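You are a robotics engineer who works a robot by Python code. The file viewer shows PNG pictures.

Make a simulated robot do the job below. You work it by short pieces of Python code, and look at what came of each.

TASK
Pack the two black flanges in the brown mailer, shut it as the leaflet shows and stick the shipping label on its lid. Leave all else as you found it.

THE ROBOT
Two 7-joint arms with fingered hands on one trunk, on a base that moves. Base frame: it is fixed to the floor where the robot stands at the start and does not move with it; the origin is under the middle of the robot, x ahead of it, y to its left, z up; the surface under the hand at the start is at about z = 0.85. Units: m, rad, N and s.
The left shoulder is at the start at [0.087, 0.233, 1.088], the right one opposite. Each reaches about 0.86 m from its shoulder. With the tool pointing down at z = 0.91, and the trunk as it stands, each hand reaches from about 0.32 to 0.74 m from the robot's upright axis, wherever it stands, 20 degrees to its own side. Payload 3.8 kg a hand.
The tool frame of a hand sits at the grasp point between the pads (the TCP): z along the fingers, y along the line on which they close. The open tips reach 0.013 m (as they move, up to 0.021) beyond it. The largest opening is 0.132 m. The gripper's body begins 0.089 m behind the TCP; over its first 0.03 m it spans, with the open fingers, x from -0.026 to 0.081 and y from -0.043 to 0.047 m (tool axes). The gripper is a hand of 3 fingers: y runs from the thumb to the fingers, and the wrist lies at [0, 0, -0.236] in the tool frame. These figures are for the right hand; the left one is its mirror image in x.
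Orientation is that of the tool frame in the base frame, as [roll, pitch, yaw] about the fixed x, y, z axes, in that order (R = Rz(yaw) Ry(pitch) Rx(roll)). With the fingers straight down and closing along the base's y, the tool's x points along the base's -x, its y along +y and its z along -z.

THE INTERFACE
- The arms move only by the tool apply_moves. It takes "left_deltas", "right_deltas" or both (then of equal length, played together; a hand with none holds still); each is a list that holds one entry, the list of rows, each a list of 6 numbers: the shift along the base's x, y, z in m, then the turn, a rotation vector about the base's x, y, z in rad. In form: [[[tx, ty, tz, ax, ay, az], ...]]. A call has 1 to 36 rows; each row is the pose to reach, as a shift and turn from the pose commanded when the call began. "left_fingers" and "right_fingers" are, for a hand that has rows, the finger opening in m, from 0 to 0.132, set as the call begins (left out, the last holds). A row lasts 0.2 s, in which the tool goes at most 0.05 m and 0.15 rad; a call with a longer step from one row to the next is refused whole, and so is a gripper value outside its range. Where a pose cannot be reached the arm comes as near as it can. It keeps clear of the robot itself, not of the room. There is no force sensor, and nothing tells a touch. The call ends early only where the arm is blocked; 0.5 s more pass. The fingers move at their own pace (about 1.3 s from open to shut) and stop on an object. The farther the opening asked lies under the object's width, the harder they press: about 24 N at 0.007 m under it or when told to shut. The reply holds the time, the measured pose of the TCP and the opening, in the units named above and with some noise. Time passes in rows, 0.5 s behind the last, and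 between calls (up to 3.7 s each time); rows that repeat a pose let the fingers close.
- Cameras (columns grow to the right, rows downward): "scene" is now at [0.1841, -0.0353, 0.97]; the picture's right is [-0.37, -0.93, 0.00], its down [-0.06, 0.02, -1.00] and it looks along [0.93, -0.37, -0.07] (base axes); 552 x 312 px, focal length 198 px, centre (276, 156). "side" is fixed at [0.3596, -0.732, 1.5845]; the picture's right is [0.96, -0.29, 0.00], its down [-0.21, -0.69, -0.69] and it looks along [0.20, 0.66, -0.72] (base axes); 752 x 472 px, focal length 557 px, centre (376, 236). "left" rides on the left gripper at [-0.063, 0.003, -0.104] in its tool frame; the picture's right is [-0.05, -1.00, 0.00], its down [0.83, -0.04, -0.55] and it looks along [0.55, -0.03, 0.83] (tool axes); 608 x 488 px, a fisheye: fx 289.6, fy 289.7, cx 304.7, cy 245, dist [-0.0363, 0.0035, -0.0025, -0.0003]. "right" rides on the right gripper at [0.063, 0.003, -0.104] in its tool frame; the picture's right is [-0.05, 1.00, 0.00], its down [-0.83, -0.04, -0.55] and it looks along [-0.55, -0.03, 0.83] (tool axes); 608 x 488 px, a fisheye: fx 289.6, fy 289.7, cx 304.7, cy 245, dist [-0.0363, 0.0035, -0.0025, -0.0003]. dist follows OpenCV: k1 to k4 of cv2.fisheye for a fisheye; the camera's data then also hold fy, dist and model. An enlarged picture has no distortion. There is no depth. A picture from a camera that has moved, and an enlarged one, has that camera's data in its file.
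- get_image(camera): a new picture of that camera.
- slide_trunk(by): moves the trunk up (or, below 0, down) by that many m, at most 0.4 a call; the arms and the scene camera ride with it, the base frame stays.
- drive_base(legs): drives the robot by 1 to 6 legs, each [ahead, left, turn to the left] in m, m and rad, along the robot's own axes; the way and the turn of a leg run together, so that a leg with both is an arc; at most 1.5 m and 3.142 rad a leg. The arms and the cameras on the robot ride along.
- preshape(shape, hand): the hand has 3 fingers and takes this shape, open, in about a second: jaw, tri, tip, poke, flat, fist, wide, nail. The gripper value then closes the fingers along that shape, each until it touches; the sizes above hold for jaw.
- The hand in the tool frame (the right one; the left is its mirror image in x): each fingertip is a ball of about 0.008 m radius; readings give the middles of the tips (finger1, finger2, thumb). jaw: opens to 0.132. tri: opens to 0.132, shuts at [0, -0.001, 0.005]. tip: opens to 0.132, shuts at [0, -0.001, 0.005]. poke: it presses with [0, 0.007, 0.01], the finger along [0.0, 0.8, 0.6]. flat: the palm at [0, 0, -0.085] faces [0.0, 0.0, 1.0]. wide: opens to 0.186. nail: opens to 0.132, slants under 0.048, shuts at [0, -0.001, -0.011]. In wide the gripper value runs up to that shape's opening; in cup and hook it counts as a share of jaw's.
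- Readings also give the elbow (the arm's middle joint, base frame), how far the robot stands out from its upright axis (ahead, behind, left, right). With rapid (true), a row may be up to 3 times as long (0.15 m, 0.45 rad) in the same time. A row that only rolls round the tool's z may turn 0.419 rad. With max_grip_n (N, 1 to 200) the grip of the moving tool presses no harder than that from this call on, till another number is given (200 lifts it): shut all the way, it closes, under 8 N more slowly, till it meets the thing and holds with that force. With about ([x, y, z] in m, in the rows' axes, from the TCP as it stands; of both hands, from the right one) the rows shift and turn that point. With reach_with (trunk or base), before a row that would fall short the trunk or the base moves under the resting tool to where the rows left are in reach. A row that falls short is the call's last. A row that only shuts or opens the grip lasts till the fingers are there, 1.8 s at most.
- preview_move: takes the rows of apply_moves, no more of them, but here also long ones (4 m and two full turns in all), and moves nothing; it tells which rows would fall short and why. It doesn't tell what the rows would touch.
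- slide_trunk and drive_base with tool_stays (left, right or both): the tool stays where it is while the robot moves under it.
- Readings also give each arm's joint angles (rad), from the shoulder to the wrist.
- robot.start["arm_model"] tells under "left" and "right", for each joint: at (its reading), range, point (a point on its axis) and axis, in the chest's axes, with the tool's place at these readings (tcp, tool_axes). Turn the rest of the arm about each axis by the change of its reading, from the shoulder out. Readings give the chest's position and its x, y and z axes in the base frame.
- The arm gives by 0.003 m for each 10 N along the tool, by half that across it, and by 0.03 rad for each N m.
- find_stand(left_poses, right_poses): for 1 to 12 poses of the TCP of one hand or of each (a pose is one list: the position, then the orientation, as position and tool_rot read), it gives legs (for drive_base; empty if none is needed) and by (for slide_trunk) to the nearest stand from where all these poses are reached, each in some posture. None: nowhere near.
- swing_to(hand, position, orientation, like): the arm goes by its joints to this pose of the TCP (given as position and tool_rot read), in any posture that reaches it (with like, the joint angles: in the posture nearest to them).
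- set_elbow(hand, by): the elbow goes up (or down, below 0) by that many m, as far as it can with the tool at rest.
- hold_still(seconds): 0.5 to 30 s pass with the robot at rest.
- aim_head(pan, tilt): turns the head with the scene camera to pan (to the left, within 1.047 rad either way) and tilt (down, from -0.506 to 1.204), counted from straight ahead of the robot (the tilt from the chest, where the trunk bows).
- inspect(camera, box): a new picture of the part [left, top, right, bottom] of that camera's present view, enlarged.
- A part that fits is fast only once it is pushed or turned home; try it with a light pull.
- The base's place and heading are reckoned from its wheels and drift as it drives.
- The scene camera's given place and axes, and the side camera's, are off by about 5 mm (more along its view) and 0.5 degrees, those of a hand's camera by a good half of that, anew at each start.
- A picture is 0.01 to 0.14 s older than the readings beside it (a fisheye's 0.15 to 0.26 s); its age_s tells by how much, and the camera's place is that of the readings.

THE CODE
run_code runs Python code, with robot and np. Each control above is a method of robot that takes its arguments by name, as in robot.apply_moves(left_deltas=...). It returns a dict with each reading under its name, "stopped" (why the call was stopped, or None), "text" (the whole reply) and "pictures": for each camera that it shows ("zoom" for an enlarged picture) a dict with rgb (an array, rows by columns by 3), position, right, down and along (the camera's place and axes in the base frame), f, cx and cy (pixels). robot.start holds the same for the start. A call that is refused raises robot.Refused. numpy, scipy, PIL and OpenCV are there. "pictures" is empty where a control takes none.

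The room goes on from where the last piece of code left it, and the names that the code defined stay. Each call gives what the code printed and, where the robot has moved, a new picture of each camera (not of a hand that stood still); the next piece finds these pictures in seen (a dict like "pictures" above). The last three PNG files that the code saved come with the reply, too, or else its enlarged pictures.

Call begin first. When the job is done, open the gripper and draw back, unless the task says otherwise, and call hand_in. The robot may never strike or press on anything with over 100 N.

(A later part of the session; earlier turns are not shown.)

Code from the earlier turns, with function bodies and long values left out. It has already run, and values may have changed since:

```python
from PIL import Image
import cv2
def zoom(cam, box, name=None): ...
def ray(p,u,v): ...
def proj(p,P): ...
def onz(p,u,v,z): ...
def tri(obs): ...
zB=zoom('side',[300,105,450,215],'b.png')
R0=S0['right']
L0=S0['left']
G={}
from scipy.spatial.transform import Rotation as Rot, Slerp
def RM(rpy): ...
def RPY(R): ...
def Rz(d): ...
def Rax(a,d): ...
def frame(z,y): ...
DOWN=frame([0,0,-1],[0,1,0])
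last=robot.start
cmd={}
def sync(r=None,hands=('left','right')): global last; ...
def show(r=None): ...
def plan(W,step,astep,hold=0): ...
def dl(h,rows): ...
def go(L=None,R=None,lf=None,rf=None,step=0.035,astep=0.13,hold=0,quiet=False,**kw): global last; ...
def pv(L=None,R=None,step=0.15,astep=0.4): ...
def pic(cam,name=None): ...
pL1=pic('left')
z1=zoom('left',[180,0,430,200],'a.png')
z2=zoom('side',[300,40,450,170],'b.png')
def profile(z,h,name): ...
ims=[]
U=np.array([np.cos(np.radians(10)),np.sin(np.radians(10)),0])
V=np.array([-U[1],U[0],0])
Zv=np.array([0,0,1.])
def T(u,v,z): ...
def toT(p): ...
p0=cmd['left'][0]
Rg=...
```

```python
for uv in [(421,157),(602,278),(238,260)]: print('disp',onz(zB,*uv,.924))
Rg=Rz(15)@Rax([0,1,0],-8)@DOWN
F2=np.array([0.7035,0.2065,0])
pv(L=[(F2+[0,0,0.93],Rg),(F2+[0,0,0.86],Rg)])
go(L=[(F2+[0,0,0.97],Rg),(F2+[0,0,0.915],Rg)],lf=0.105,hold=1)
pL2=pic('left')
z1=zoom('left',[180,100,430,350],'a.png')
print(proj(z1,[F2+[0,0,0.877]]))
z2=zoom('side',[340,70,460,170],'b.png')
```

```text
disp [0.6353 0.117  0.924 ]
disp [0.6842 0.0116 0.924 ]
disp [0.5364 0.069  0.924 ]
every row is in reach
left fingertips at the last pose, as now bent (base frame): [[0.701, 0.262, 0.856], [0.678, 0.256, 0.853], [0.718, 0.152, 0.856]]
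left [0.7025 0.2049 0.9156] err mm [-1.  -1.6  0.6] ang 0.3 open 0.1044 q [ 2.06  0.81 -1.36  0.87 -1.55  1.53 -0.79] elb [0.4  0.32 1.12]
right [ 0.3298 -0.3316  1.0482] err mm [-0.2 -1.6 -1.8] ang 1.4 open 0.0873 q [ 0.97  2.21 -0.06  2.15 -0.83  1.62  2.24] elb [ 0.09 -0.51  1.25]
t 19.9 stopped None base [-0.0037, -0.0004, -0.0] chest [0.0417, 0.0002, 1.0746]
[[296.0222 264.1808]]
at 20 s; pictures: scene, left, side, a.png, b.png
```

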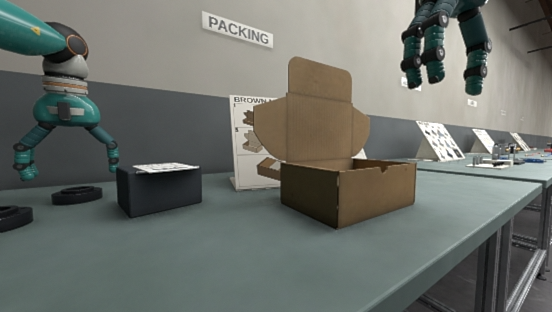

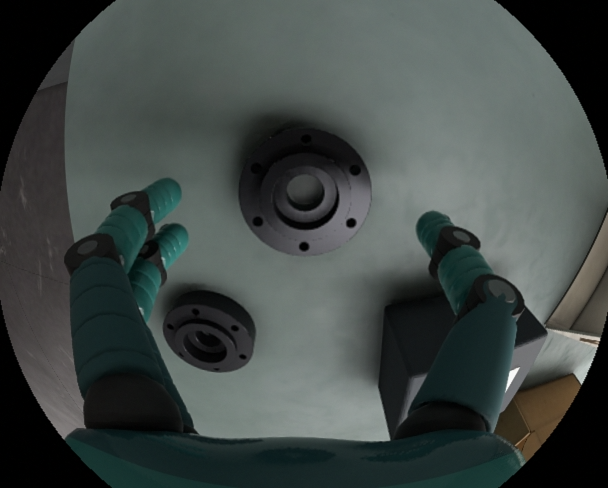

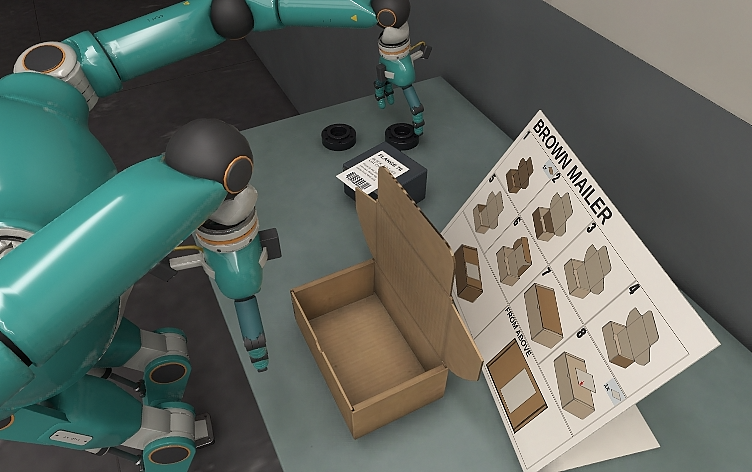

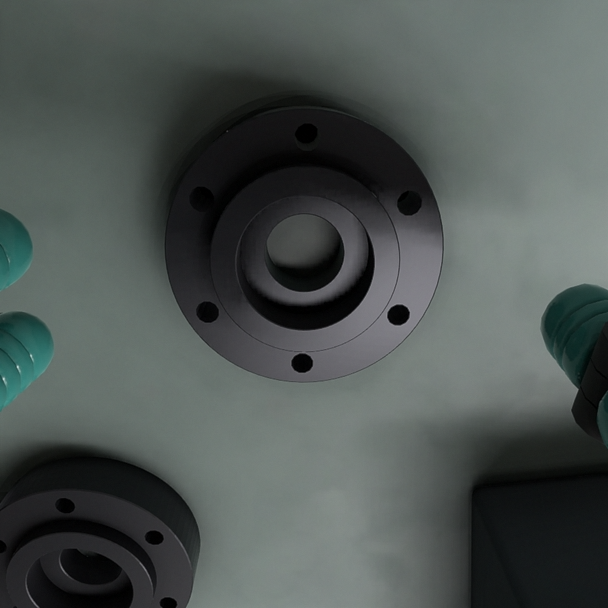

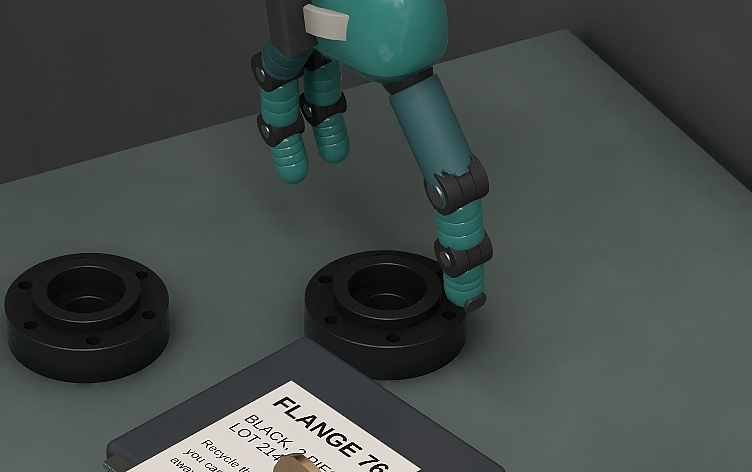

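```python
for zz in (0.868,0.872,0.876):
    a,b,c,d=[onz(z1,*uv,zz) for uv in [(165,243),(443,245),(304,106),(303,381)]]
    print(zz,np.linalg.norm(a-b),np.linalg.norm(c-d),(a+b)/2,(c+d)/2)
F2=np.array([0.7035,0.2045,0])
go(L=[(F2+[0,0,0.8685],Rg)],step=0.015,hold=1)
go(L=[(None,None)],lf=0.06,hold=4)
print(last['left_fingertips'])
go(L=[(F2+[0,0,0.90],Rg)],step=0.01)
z2=zoom('side',[340,70,460,170],'b.png')
```

```text
0.868 0.07663888929654157 0.07764661492537947 [0.7071 0.2052 0.868 ] [0.7033 0.2043 0.868 ]
0.872 0.07471328906296011 0.07569569495237993 [0.7081 0.2056 0.872 ] [0.7044 0.2047 0.872 ]
0.876 0.07278768882937864 0.0737447749793805 [0.7091 0.206  0.876 ] [0.7055 0.2051 0.876 ]
left [0.7023 0.2039 0.8672] err mm [-1.2 -0.6 -1.3] ang 0.3 open 0.1044 q [ 1.99  0.8  -1.38  0.9  -1.57  1.46 -0.77] elb [0.4  0.32 1.1 ]
right [ 0.3299 -0.3315  1.0481] err mm [-0.1 -1.5 -1.9] ang 1.4 open 0.0873 q [ 0.97  2.21 -0.06  2.15 -0.83  1.62  2.24] elb [ 0.09 -0.51  1.25]
t 21.2 stopped None base [-0.0037, -0.0004, -0.0] chest [0.0418, 0.0003, 1.0746]
left [0.702  0.2033 0.8673] err mm [-1.5 -1.2 -1.2] ang 0.3 open 0.0672 q [ 1.99  0.8  -1.38  0.9  -1.57  1.46 -0.77] elb [0.4  0.32 1.1 ]
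right [ 0.33   -0.3315  1.0481] err mm [ 0.  -1.5 -1.9] ang 1.4 open 0.0873 q [ 0.97  2.21 -0.06  2.15 -0.83  1.62  2.24] elb [ 0.09 -0.51  1.25]
t 23.4 stopped None base [-0.0037, -0.0004, -0.0] chest [0.0419, 0.0003, 1.0746]
[[-0.0125, 0.0382, 0.0048], [0.0115, 0.0379, 0.0047], [0.0003, -0.0469, 0.0035]]
left [0.7027 0.2028 0.9002] err mm [-0.8 -1.7  0.2] ang 0.3 open 0.0672 q [ 2.04  0.8  -1.36  0.87 -1.56  1.51 -0.79] elb [0.4  0.32 1.12]
right [ 0.33   -0.3315  1.048 ] err mm [ 0.  -1.5 -2. ] ang 1.4 open 0.0873 q [ 0.97  2.21 -0.06  2.15 -0.83  1.62  2.24] elb [ 0.09 -0.51  1.25]
t 24.7 stopped None base [-0.0037, -0.0004, -0.0] chest [0.042, 0.0004, 1.0745]
at 25 s; pictures: scene, left, side, b.png
```

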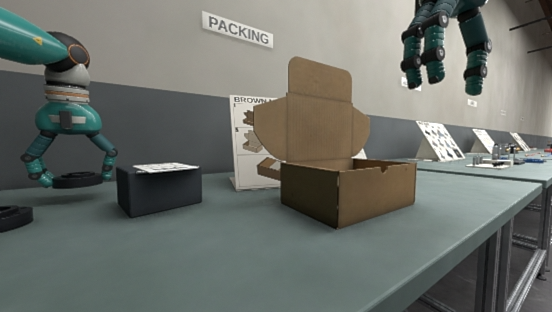

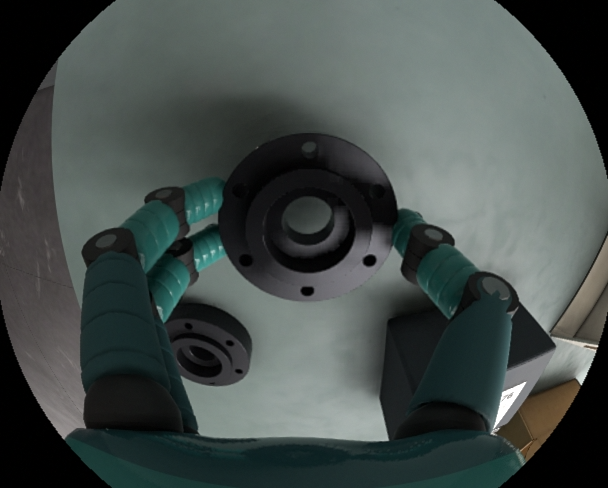

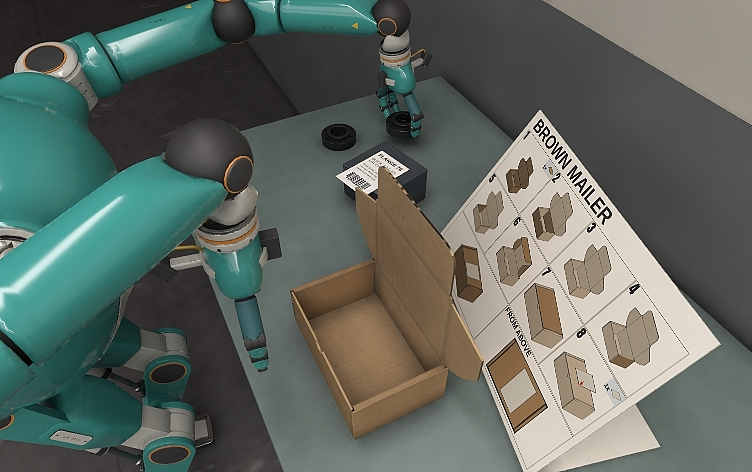

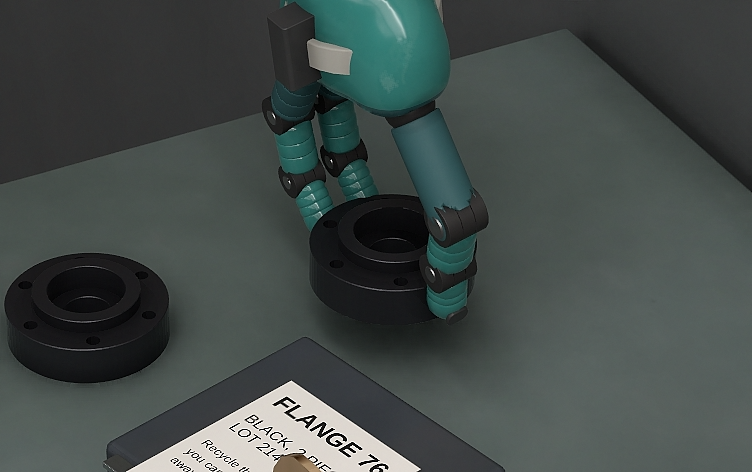

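```python
ST=np.array([0.41,-0.05,0])
Rs=Rz(0)@Rax([0,1,0],-8)@DOWN
pv(L=[(F2+[0,0,0.97],Rg),([0.45,0.13,0.97],Rs),(ST+[0,0,0.93],Rs),(ST+[0,0,0.8675],Rs)])
go(L=[(F2+[0,0,0.97],Rg),([0.45,0.13,0.97],Rs),(ST+[0,0,0.93],Rs),(ST+[0,0,0.885],Rs)],step=0.03)
go(L=[(ST+[0,0,0.8672],Rs)],step=0.006,hold=1)
z2=zoom('scene',[150,150,330,290],'b.png')
```

```text
every row is in reach
left fingertips at the last pose, as now bent (base frame): [[0.422, -0.013, 0.864], [0.399, -0.013, 0.861], [0.41, -0.098, 0.863]]
left [ 0.4083 -0.0524  0.8843] err mm [-1.7 -2.4 -0.7] ang 0.2 open 0.0671 q [ 2.19  0.61 -1.4   1.91 -1.53  1.49  0.21] elb [0.4  0.24 1.14]
right [ 0.3302 -0.3317  1.0482] err mm [ 0.2 -1.7 -1.8] ang 1.4 open 0.0873 q [ 0.98  2.22 -0.06  2.14 -0.82  1.63  2.24] elb [ 0.09 -0.5   1.25]
t 29.3 stopped None base [-0.0037, -0.0004, -0.0] chest [0.0416, -0.0005, 1.0721]
left [ 0.4087 -0.052   0.8669] err mm [-1.3 -2.  -0.3] ang 0.1 open 0.067 q [ 2.16  0.6  -1.41  1.92 -1.57  1.47  0.22] elb [0.41 0.25 1.14]
right [ 0.3301 -0.3315  1.0481] err mm [ 0.1 -1.5 -1.9] ang 1.4 open 0.0873 q [ 0.98  2.22 -0.06  2.14 -0.82  1.63  2.24] elb [ 0.09 -0.5   1.25]
t 30.3 stopped None base [-0.0037, -0.0004, -0.0] chest [0.0415, -0.0005, 1.0721]
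at 30 s; pictures: scene, left, side, b.png
```

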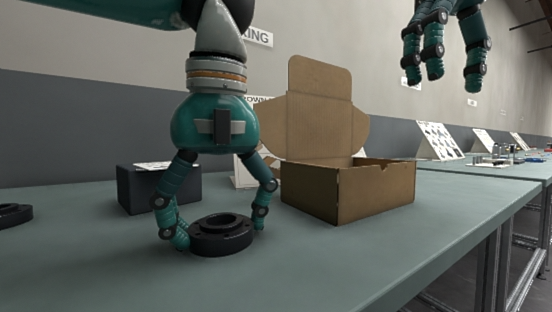

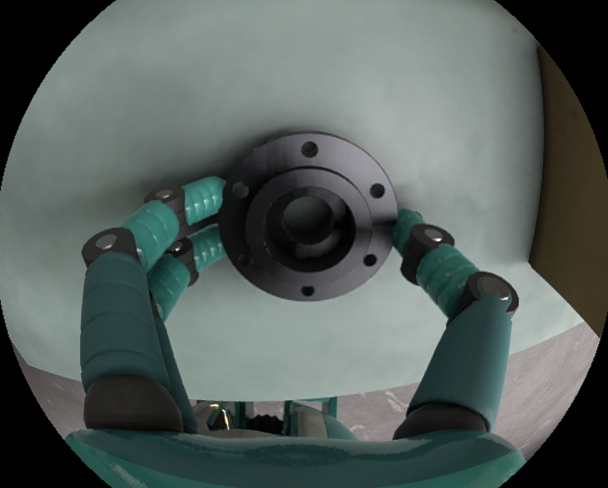

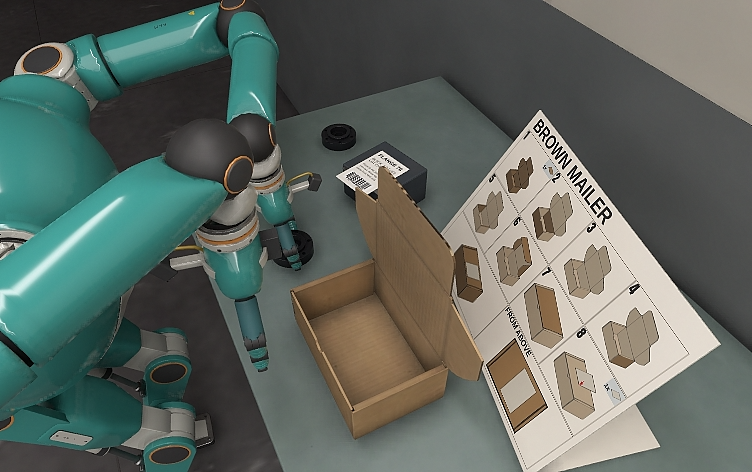

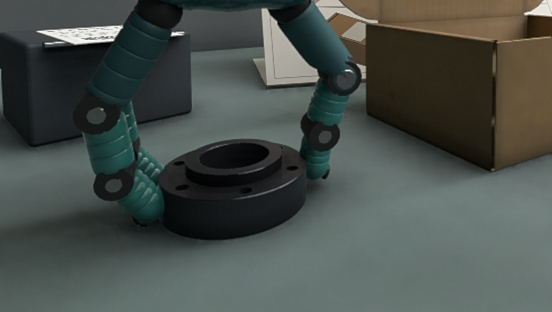

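```python
go(L=[(None,None)],lf=0.098,hold=3,quiet=True)
F1=np.array([0.5725,0.2425,0])
Rg1=Rz(-5)@DOWN
go(L=[(ST+[0,0,0.97],Rs),([0.45,0.15,0.97],Rg1),(F1+[0,0,0.95],Rg1),(F1+[0,0,0.915],Rg1)],hold=1)
z1=zoom('left',[180,100,430,350],'a.png')
for k in ['FLt','FRt','BRt','BLt','lidR','lidL']: print(k,toT(G[k]))
Rp=Rz(35)@Rax([0,1,0],-6)@DOWN
Rb=Rz(10)@Rax([0,1,0],-6)@DOWN
pv(R=[(ST+[0,0,1.0],Rp),(ST+[0,0,0.868],Rp),(ST+[0,0,1.0],Rp),(T(0.42,-0.375,1.0),Rb),(T(0.42,-0.375,0.87),Rb)])
```

```text
left [0.5718 0.2437 0.914 ] err mm [-0.7  1.2 -1. ] ang 0.3 open 0.0988 q [ 1.96  1.2  -1.29  1.53 -1.42  1.62 -0.87] elb [0.34 0.43 1.13]
right [ 0.3301 -0.3316  1.0481] err mm [ 0.1 -1.6 -1.9] ang 1.4 open 0.0873 q [ 0.97  2.22 -0.06  2.14 -0.82  1.62  2.24] elb [ 0.09 -0.5   1.25]
t 35.8 stopped None base [-0.0037, -0.0004, -0.0] chest [0.0404, 0.0006, 1.0739]
FLt [ 0.3456 -0.2664  0.9333]
FRt [ 0.3469 -0.4822  0.9335]
BRt [ 0.4842 -0.4835  0.9327]
BLt [ 0.4857 -0.2685  0.9331]
lidR [ 0.4855 -0.4668  1.0647]
lidL [ 0.4833 -0.2788  1.065 ]
right hand would fall short: row 2, 3, 4, 5 (row 2: joint 2 at its end (1 is at the shoulder); short by 0.065 m and 0.14 rad; another posture of the arm reaches the last pose; with reach_with the robot looks for a place from which the rows are in reach)
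right fingertips at the last pose, as now bent (base frame): [[0.457, -0.249, 0.863], [0.481, -0.244, 0.865], [0.49, -0.351, 0.865]]
at 36 s; pictures: scene, left, side, a.png
```

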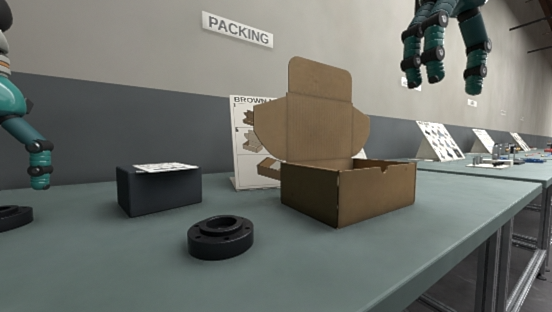

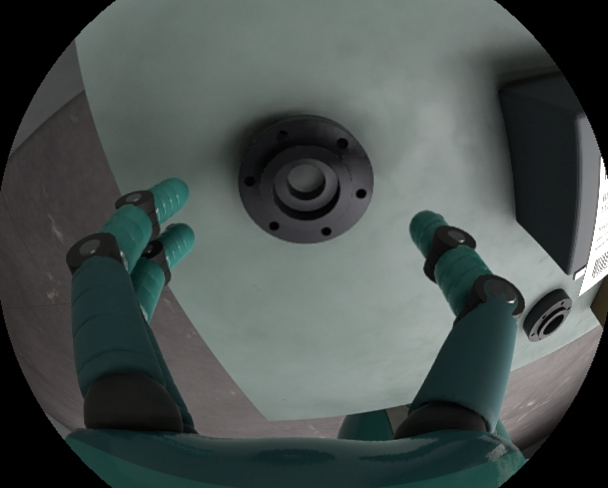

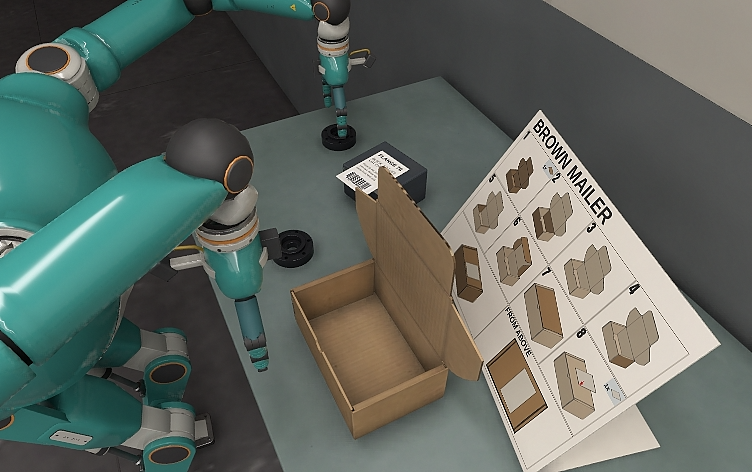

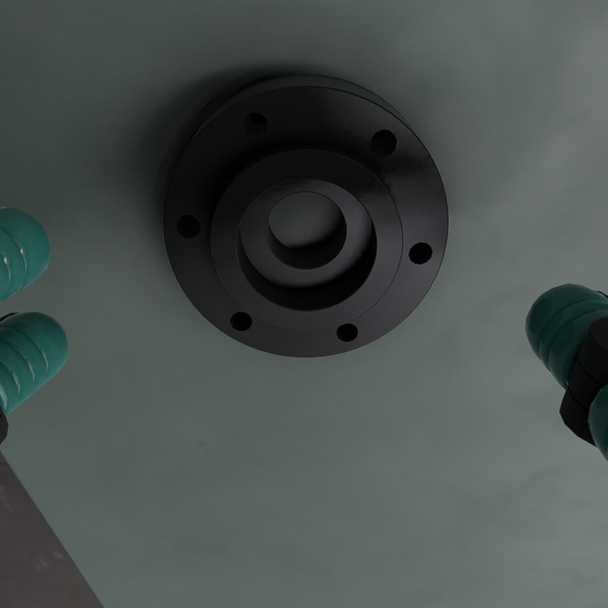

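```python
go(R=[([0.38,-0.30,1.04],Rb)],rf=0.098,quiet=True)
last=robot.set_elbow(hand='right',by=-0.06); print(last['text'][:200]); show(); sync(hands=['right'])
pv(R=[(ST+[0,0,1.0],Rp),(ST+[0,0,0.868],Rp),(ST+[0,0,1.0],Rp),(T(0.42,-0.375,1.0),Rb),(T(0.42,-0.375,0.87),Rb)])
```

```text
clock: 38.1
left_position: [0.572, 0.2432, 0.9141]
left_tool_rot: [3.141, 0.002, 3.059]
left_opening: 0.0988
left_shape: jaw
left_fingertips: [[-0.0116, 0.0573, 0.005], [0.0119, 0.0573, 0.005], [-0.00
left [0.572  0.2432 0.9141] err mm [-0.5  0.7 -0.9] ang 0.3 open 0.0988 q [ 1.96  1.2  -1.29  1.53 -1.42  1.62 -0.87] elb [0.34 0.43 1.13]
right [ 0.3815 -0.3011  1.038 ] err mm [ 1.5 -1.1 -2. ] ang 1.6 open 0.0966 q [ 0.1   2.09  0.86  2.06 -1.01  1.62  2.23] elb [ 0.15 -0.51  1.22]
t 38.1 stopped None base [-0.0037, -0.0004, -0.0] chest [0.0406, -0.0001, 1.0736]
right hand would fall short: row 2, 3, 4, 5 (row 2: joint 2 at its end (1 is at the shoulder); short by 0.062 m and 0.105 rad; another posture of the arm reaches the last pose; with reach_with the robot looks for a place from which the rows are in reach)
right fingertips at the last pose, as now bent (base frame): [[0.457, -0.243, 0.865], [0.48, -0.24, 0.867], [0.488, -0.354, 0.867]]
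at 38 s; pictures: scene, right, side
```

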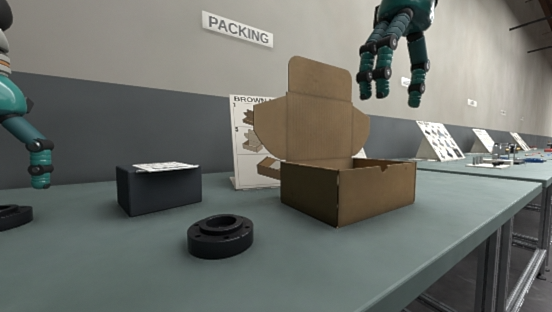

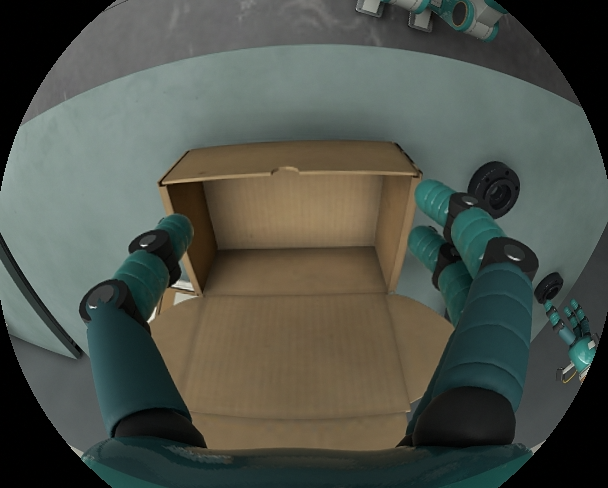

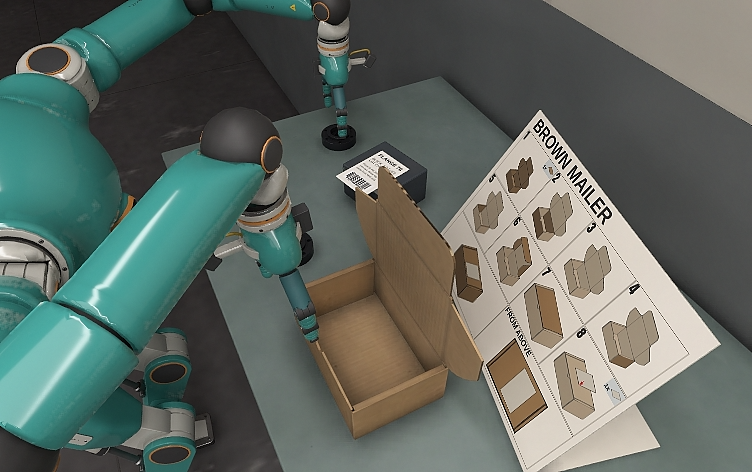

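```python
from scipy.optimize import least_squares
AM=robot.start['arm_model']
def fk(h,q,r=None):
    r=r or last; m=AM[h]; R=np.eye(3);t=np.zeros(3);pts=[]
    for i in range(7):
        p=np.array(m['point'][i]);a=np.array(m['axis'][i]);pts.append(R@p+t)
        Ri=Rot.from_rotvec(a/np.linalg.norm(a)*(q[i]-m['at'][i])).as_matrix()
        t=R@(p-Ri@p)+t;R=R@Ri
    C=np.array(r['chest axes']).T;c=np.array(r['chest position'])
    return C@(R@np.array(m['tcp'])+t)+c, C@R@np.array(m['tool_axes']).T, [C@p+c for p in pts]
def ik(h,p,R,q0,w=0.002,r=None):
    rg=np.array(AM[h]['range']);q0=np.array(q0,float)
    def f(q):
        a,b,_=fk(h,q,r);return np.r_[a-p,0.2*Rot.from_matrix(b@R.T).as_rotvec(),w*(q-q0)]
    s=least_squares(f,np.clip(q0,rg[:,0]+.06,rg[:,1]-.06),bounds=(rg[:,0]+.05,rg[:,1]-.05))
    return s.x,np.linalg.norm(s.fun[:6])
print(fk('right',last['right_joint angles'])[:2],last['right_position'])
pt=np.array([0.36,-0.10,1.06])
q1,e=ik('right',pt,Rp,[2.3,0.9,-1.25,1.8,-1.2,1.7,2.3]);print(q1,e)
q0=np.array(last['right_joint angles'])
for s in np.linspace(0,1,9):
    a,b,pp=fk('right',q0+(q1-q0)*s);print(a,b[:,2],pp[3])
```

```text
(array([ 0.3807, -0.3017,  1.0379]), array([[-0.9763, -0.1979,  0.088 ],
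       [-0.1972,  0.9802,  0.0166],
       [-0.0895, -0.0011, -0.996 ]])) [0.3815, -0.3011, 1.038]
[ 2.3801  1.1898 -1.1332  2.1485 -1.0298  1.6744  2.5353] 1.4236522769677277e-05
[ 0.3807 -0.3017  1.0379] [ 0.088   0.0166 -0.996 ] [ 0.1505 -0.5121  1.2194]
[ 0.3808 -0.3156  1.0405] [ 0.1255  0.1043 -0.9866] [ 0.1357 -0.5309  1.192 ]
[ 0.3843 -0.3111  1.0369] [ 0.1396  0.2071 -0.9683] [ 0.1399 -0.5429  1.1596]
[ 0.3904 -0.2884  1.0329] [ 0.1265  0.3022 -0.9448] [ 0.1624 -0.5455  1.1309]
[ 0.3953 -0.2512  1.0328] [ 0.089   0.3657 -0.9265] [ 0.199  -0.537   1.1142]
[ 0.3948 -0.206   1.0376] [ 0.0418  0.3779 -0.9249] [ 0.2421 -0.517   1.1152]
[ 0.3869 -0.1609  1.0453] [ 0.0094  0.3284 -0.9445] [ 0.2827 -0.4866  1.1363]
[ 0.3735 -0.1237  1.053 ] [ 0.0186  0.2183 -0.9757] [ 0.3113 -0.4483  1.1761]
[ 0.36 -0.1   1.06] [ 0.0856  0.0599 -0.9945] [ 0.3206 -0.4053  1.2296]
at 38 s; pictures: none, as the robot has not moved
```

```python
def swing(h,p,R,like=None):
    a=dict(hand=h,position=[float(x) for x in p],orientation=[float(x) for x in RPY(R)])
    if like is not None: a['like']=[float(x) for x in like]
    r=robot.swing_to(**a); global last; last=r; cmd[h]=(np.array(p,float),R); show()
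go(R=[([0.35,-0.29,1.06],Rb)],quiet=True)
swing('right',pt,Rp,q1)
S1=ST+np.array([-0.001,-0.006,0])
pv(R=[(S1+[0,0,1.0],Rp),(S1+[0,0,0.868],Rp),(S1+[0,0,1.0],Rp),(T(0.42,-0.375,1.0),Rb),(T(0.42,-0.375,0.87),Rb)])
go(R=[(S1+[0,0,1.0],Rp),(S1+[0,0,0.915],Rp)],hold=1)
z1=zoom('right',[180,100,430,350],'a.png')
```

```text
left [0.572  0.2434 0.9139] err mm [-0.5  0.9 -1.1] ang 0.3 open 0.0988 q [ 1.96  1.2  -1.29  1.53 -1.42  1.62 -0.87] elb [0.34 0.43 1.13]
right [ 0.3599 -0.101   1.0594] err mm [-0.1 -1.  -0.6] ang 0.2 open 0.0966 q [ 2.35  1.18 -1.1   2.15 -1.04  1.69  2.54] elb [ 0.32 -0.4   1.22]
t 43.6 stopped None base [-0.0037, -0.0004, -0.0] chest [0.041, -0.0001, 1.0749]
every row is in reach
right fingertips at the last pose, as now bent (base frame): [[0.458, -0.242, 0.864], [0.481, -0.239, 0.866], [0.489, -0.353, 0.866]]
left [0.572  0.2433 0.9139] err mm [-0.5  0.8 -1.1] ang 0.3 open 0.0988 q [ 1.96  1.2  -1.29  1.53 -1.43  1.61 -0.87] elb [0.34 0.43 1.13]
right [ 0.4082 -0.0563  0.9149] err mm [-0.8 -0.3 -0.1] ang 0.3 open 0.0966 q [ 2.11  1.   -1.31  2.15 -1.43  1.47  2.58] elb [ 0.37 -0.37  1.15]
t 45.4 stopped None base [-0.0037, -0.0004, -0.0] chest [0.0399, 0.0005, 1.0758]
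at 45 s; pictures: scene, right, side, a.png
```

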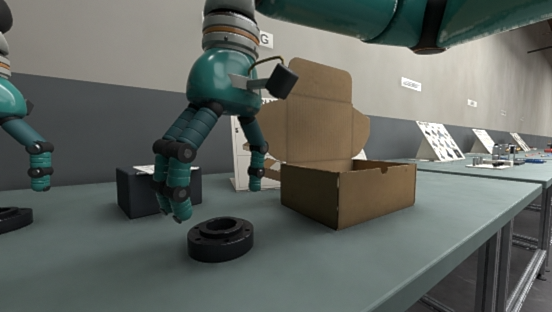

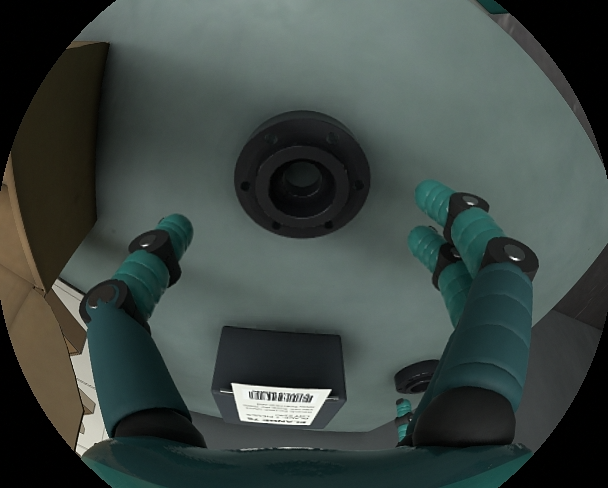

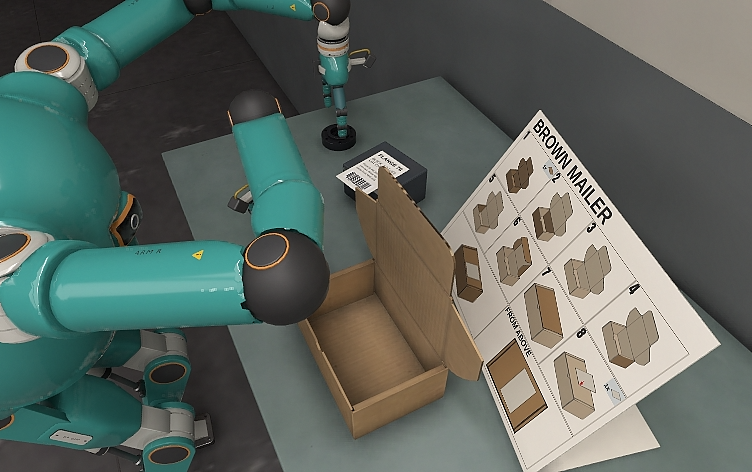

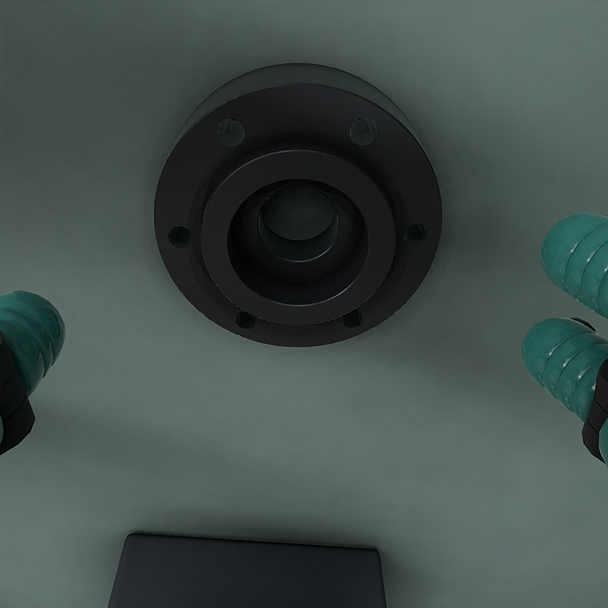

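```python
def circ(p,uvs,z):
    P=np.array([onz(p,u,v,z)[:2] for u,v in uvs]);A=np.c_[2*P,np.ones(len(P))]
    s=np.linalg.lstsq(A,(P**2).sum(1),rcond=None)[0];return s[:2],np.sqrt(s[2]+s[:2]@s[:2])
print(circ(z1,[(154,215),(441,212),(298,83),(298,347)],0.871))
c,_=circ(z1,[(154,215),(441,212),(298,83),(298,347)],0.871)
S1=np.array([c[0],c[1],0]); print(S1)
if np.linalg.norm(S1-cmd['right'][0]*[1,1,0])<0.01:
    go(R=[(S1+[0,0,0.8675],Rp)],step=0.015,hold=1,quiet=True)
    go(R=[(None,None)],rf=0.06,hold=3)
    go(R=[(S1+[0,0,0.90],Rp)],step=0.012,quiet=True)
    go(R=[(S1+[0,0,0.985],Rp),(T(0.385,-0.28,0.985),Rb),(T(0.41,-0.385,0.985),Rb)],step=0.03,hold=1)
    pR=pic('right')
```

```text
(array([ 0.4101, -0.0571]), np.float64(0.037480058994379395))
[ 0.4101 -0.0571  0.    ]
left [0.572  0.2433 0.9141] err mm [-0.5  0.8 -0.9] ang 0.3 open 0.0988 q [ 1.96  1.2  -1.29  1.53 -1.43  1.61 -0.87] elb [0.34 0.43 1.13]
right [ 0.409  -0.0564  0.868 ] err mm [-1.1  0.7  0.5] ang 0.3 open 0.0672 q [ 2.02  0.98 -1.36  2.17 -1.55  1.42  2.6 ] elb [ 0.38 -0.37  1.13]
t 48.4 stopped None base [-0.0037, -0.0004, -0.0] chest [0.0398, 0.0005, 1.0758]
left [0.572  0.2434 0.9141] err mm [-0.5  0.9 -0.9] ang 0.3 open 0.0988 q [ 1.95  1.2  -1.29  1.53 -1.43  1.61 -0.87] elb [0.34 0.43 1.13]
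right [ 0.4711 -0.3087  0.9827] err mm [ 0.5 -0.7 -2.3] ang 0.4 open 0.0671 q [ 1.99  1.63 -1.19  1.98 -1.31  1.62  2.22] elb [ 0.23 -0.51  1.17]
t 52.7 stopped None base [-0.0037, -0.0004, -0.0] chest [0.0402, 0.0009, 1.076]
at 53 s; pictures: scene, right, side
```

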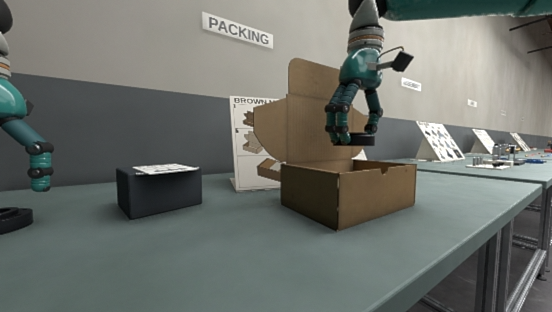

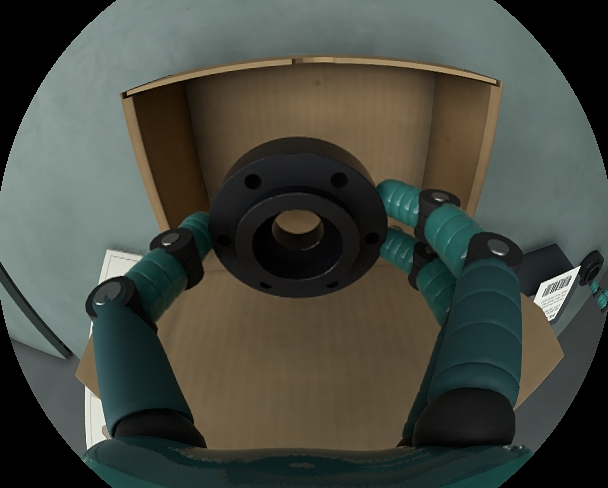

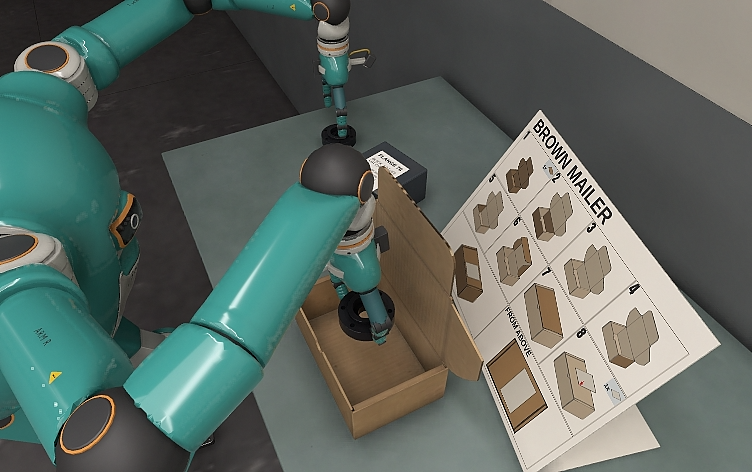

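```python
for n,uv in dict(FRo=(121,95),FRi=(133,97),FLo=(502,82),FLi=(492,84),notch=(312,60)).items(): print(n,toT(onz(pR,*uv,0.932)))
for n,uv in dict(FRf=(186,80),FLf=(436,72)).items(): print(n,toT(onz(pR,*uv,0.854)))
print([toT(tri(o)[0]) for o in [[(pR,121,95),(R0,182,247)],[(pR,502,82),(R0,438,195)]]],tri([(pR,121,95),(R0,182,247)])[1])
c,r_=circ(pR,[(209,235),(388,230),(298,160),(298,298)],0.986);print(toT(np.r_[c,0]),r_, toT(np.array(last['right_position'])))
```

```text
FRo [ 0.3444 -0.4881  0.932 ]
FRi [ 0.348  -0.4798  0.932 ]
FLo [ 0.3442 -0.2694  0.932 ]
FLi [ 0.3471 -0.2769  0.932 ]
notch [ 0.3445 -0.3797  0.932 ]
FRf [ 0.3514 -0.4775  0.854 ]
FLf [ 0.352 -0.279  0.854]
[array([ 0.3442, -0.4856,  0.9336]), array([ 0.3446, -0.2674,  0.9303])] [array([ 1.7, -0.7]), array([-1. ,  0.6])]
[ 0.4137 -0.3895  0.    ] 0.037520642982671444 [ 0.4103 -0.3858  0.9827]
at 53 s; pictures: none, as the robot has not moved
```

```python
Ra=Rz(-25)@Rax([0,1,0],-6)@DOWN
pv(R=[(T(0.425,-0.413,0.985),Ra),(T(0.426,-0.4135,0.871),Ra)])
go(R=[(T(0.425,-0.413,0.985),Ra),(T(0.425,-0.413,0.905),Ra)],step=0.015,hold=1)
print(toT(np.array(last['right_position'])))
z=zoom('side',[280,230,480,440],'a.png')
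```

```text
every row is in reach
right fingertips at the last pose, as now bent (base frame): [[0.497, -0.293, 0.865], [0.519, -0.302, 0.867], [0.473, -0.374, 0.867]]
left [0.5721 0.2433 0.9141] err mm [-0.4  0.8 -0.9] ang 0.3 open 0.0988 q [ 1.96  1.2  -1.28  1.53 -1.42  1.62 -0.87] elb [0.34 0.43 1.13]
right [ 0.4923 -0.3338  0.9042] err mm [ 2.  -0.9 -0.8] ang 0.3 open 0.0671 q [ 1.95  1.61 -1.38  1.96 -1.45  1.47  2.8 ] elb [ 0.24 -0.51  1.15]
t 55.2 stopped None base [-0.0037, -0.0004, -0.0] chest [0.041, 0.0, 1.0742]
[ 0.4269 -0.4142  0.9042]
at 55 s; pictures: scene, right, side, a.png
```

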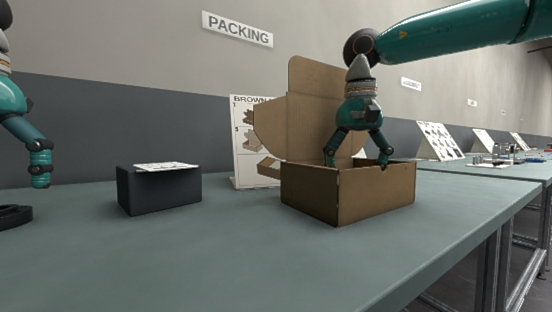

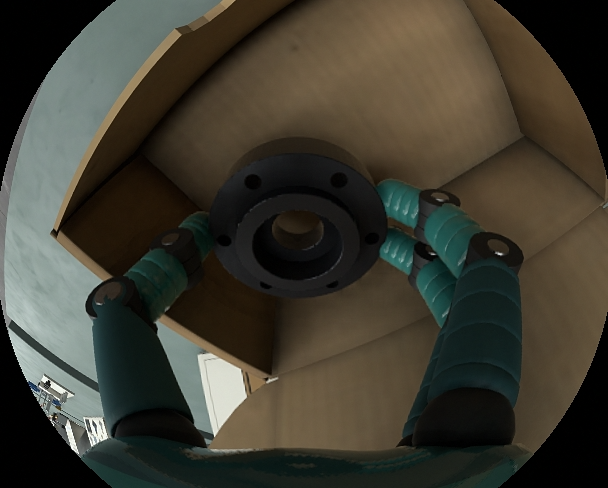

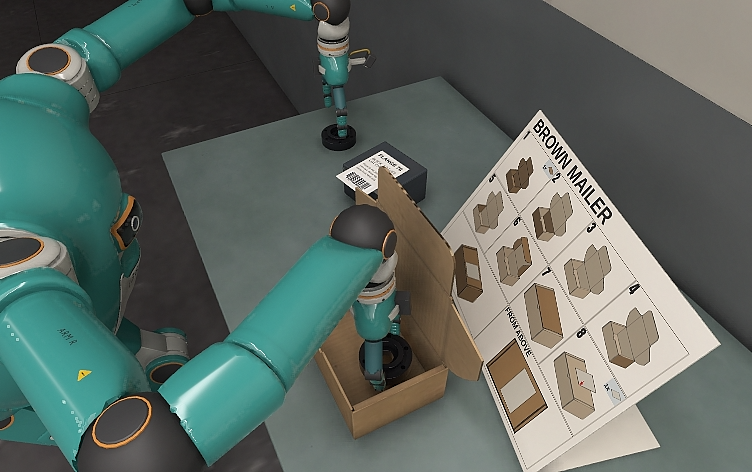

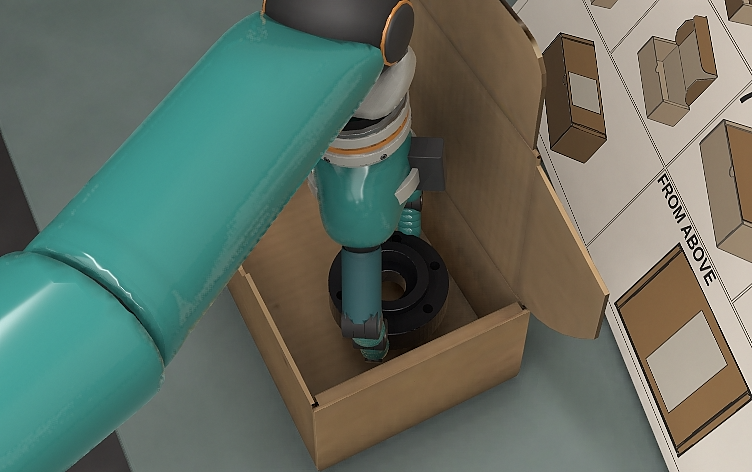

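```python
go(R=[(T(0.4255,-0.414,0.871),Ra)],step=0.008,hold=1)
go(R=[(None,None)],rf=0.081,hold=3,quiet=True)
go(R=[(T(0.425,-0.413,0.90),Ra),(T(0.42,-0.41,0.96),Ra)],step=0.012,quiet=True)
go(R=[(T(0.39,-0.385,1.0),Rb)],rf=0.098,hold=1)
pR=pic('right')
F1=np.array([0.5725,0.2425,0])
zl=zoom('left',[180,100,430,350])
print(circ(zl,[(165,222),(448,222),(306,85),(306,357)],0.871))
go(L=[(F1+[0,0,0.8675],Rg1)],step=0.015,hold=1,quiet=True)
go(L=[(None,None)],lf=0.06,hold=3)
go(L=[(F1+[0,0,0.90],Rg1)],step=0.012,quiet=True)
```

```text
left [0.5721 0.2432 0.914 ] err mm [-0.4  0.7 -1. ] ang 0.3 open 0.0988 q [ 1.96  1.2  -1.28  1.53 -1.42  1.62 -0.87] elb [0.34 0.43 1.13]
right [ 0.4907 -0.3335  0.871 ] err mm [-0.2  0.3  0. ] ang 0.3 open 0.0666 q [ 1.89  1.6  -1.4   1.97 -1.5   1.4   2.81] elb [ 0.24 -0.51  1.14]
t 56.6 stopped None base [-0.0037, -0.0004, -0.0] chest [0.041, 0.0, 1.0742]
left [0.5719 0.2433 0.9141] err mm [-0.6  0.8 -0.9] ang 0.3 open 0.0988 q [ 1.96  1.2  -1.29  1.53 -1.42  1.62 -0.87] elb [0.34 0.43 1.13]
right [ 0.4495 -0.3115  1.0009] err mm [-1.4 -0.1  0.9] ang 0.3 open 0.0964 q [ 2.08  1.69 -1.22  2.02 -1.25  1.65  2.24] elb [ 0.21 -0.52  1.18]
t 61.9 stopped None base [-0.0037, -0.0004, -0.0] chest [0.0414, 0.0001, 1.0739]
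(array([0.574 , 0.2432]), np.float64(0.03728044023728407))
left [0.5718 0.2425 0.8654] err mm [-0.7  0.  -2.1] ang 0.3 open 0.0675 q [ 1.88  1.18 -1.3   1.55 -1.47  1.54 -0.86] elb [0.34 0.43 1.11]
right [ 0.4499 -0.3115  1.0005] err mm [-1.  -0.1  0.5] ang 0.2 open 0.0964 q [ 2.08  1.69 -1.22  2.02 -1.25  1.65  2.24] elb [ 0.21 -0.52  1.18]
t 64.8 stopped None base [-0.0037, -0.0004, -0.0] chest [0.0415, 0.0001, 1.0739]
at 66 s; pictures: scene, right, left, side, 093_zoom.png
```

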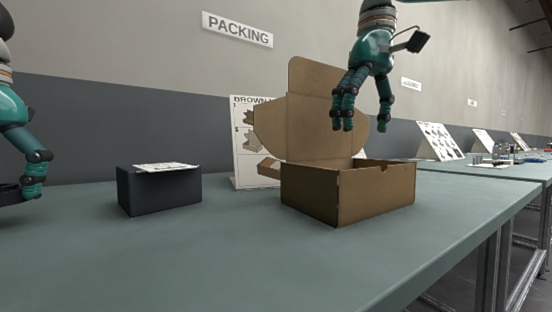

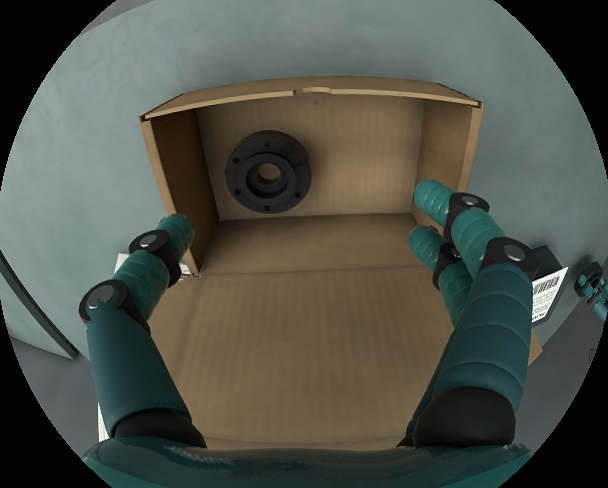

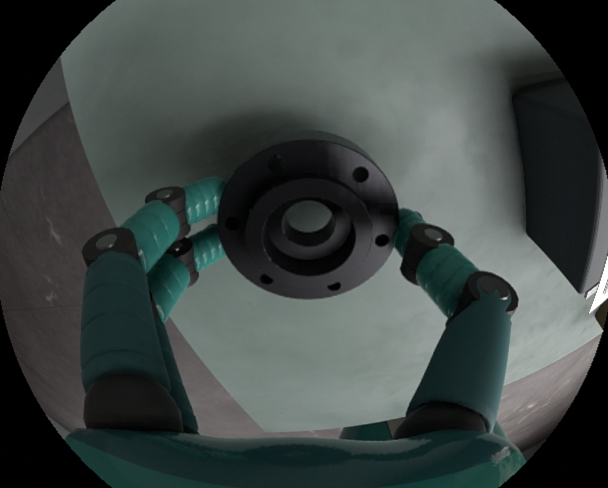

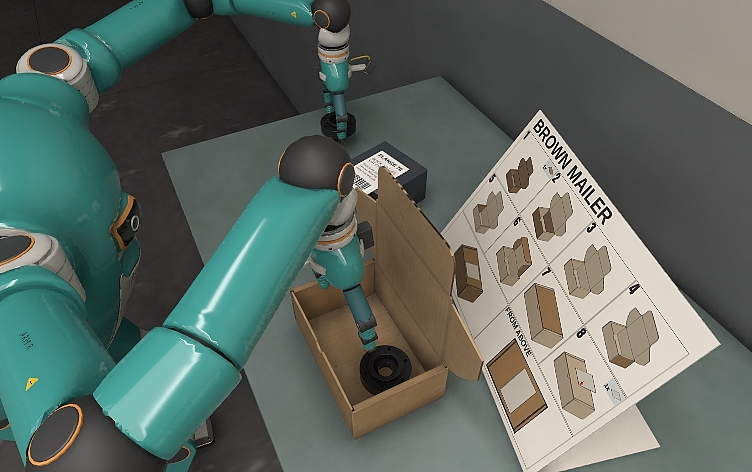

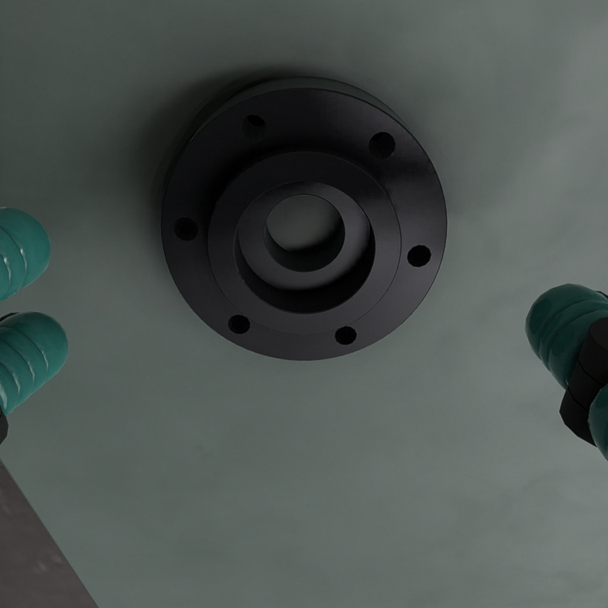

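```python
c,r_=circ(pR,[(225,175),(311,175),(268,137),(268,213)],0.874);print('flange in box',toT(np.r_[c,0]),r_)
go(L=[(F1+[0,0,0.96],Rg1),([0.44,0.14,0.96],Rg1),(ST+[0,0,0.93],Rg1),(ST+[0,0,0.885],Rg1)],step=0.03,quiet=True)
go(L=[(ST+[0,0,0.8658],Rg1)],step=0.006,hold=1)
go(L=[(None,None)],lf=0.098,hold=3,quiet=True)
go(L=[(ST+[0,0,0.98],Rg1),([0.42,0.22,1.02],Rg1)],quiet=True)
S1=ST+np.array([-0.001,-0.006,0])
pv(R=[([0.39,-0.2,1.02],Rp),(S1+[0,0,1.0],Rp),(S1+[0,0,0.915],Rp)])
go(R=[([0.39,-0.2,1.02],Rp),(S1+[0,0,1.0],Rp),(S1+[0,0,0.915],Rp)],hold=1)
z1=zoom('right',[180,100,430,350],'a.png')
```

```text
flange in box [ 0.4267 -0.42    0.    ] 0.037485523628961646
left [ 0.4091 -0.0509  0.8667] err mm [-0.9 -0.9  0.9] ang 0.3 open 0.0674 q [ 2.11  0.6  -1.38  1.81 -1.46  1.49  0.01] elb [0.41 0.25 1.12]
right [ 0.4498 -0.3115  1.0006] err mm [-1.1 -0.1  0.6] ang 0.2 open 0.0964 q [ 2.1   1.7  -1.25  2.02 -1.25  1.64  2.24] elb [ 0.21 -0.52  1.18]
t 70.7 stopped None base [-0.0037, -0.0004, -0.0] chest [0.0413, 0.0001, 1.0744]
every row is in reach
right fingertips at the last pose, as now bent (base frame): [[0.367, -0.016, 0.909], [0.387, -0.002, 0.911], [0.443, -0.103, 0.911]]
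left [0.4205 0.2222 1.0205] err mm [0.5 2.2 0.5] ang 0.3 open 0.0968 q [ 2.12  1.44 -1.11  2.04 -1.14  1.79 -0.49] elb [0.28 0.47 1.18]
right [ 0.4073 -0.0579  0.9144] err mm [-1.7 -1.9 -0.6] ang 0.3 open 0.0964 q [ 2.14  1.01 -1.33  2.15 -1.42  1.46  2.58] elb [ 0.37 -0.37  1.16]
t 78.7 stopped None base [-0.0037, -0.0004, -0.0] chest [0.0412, 0.0009, 1.0727]
at 79 s; pictures: scene, right, left, side, a.png
```

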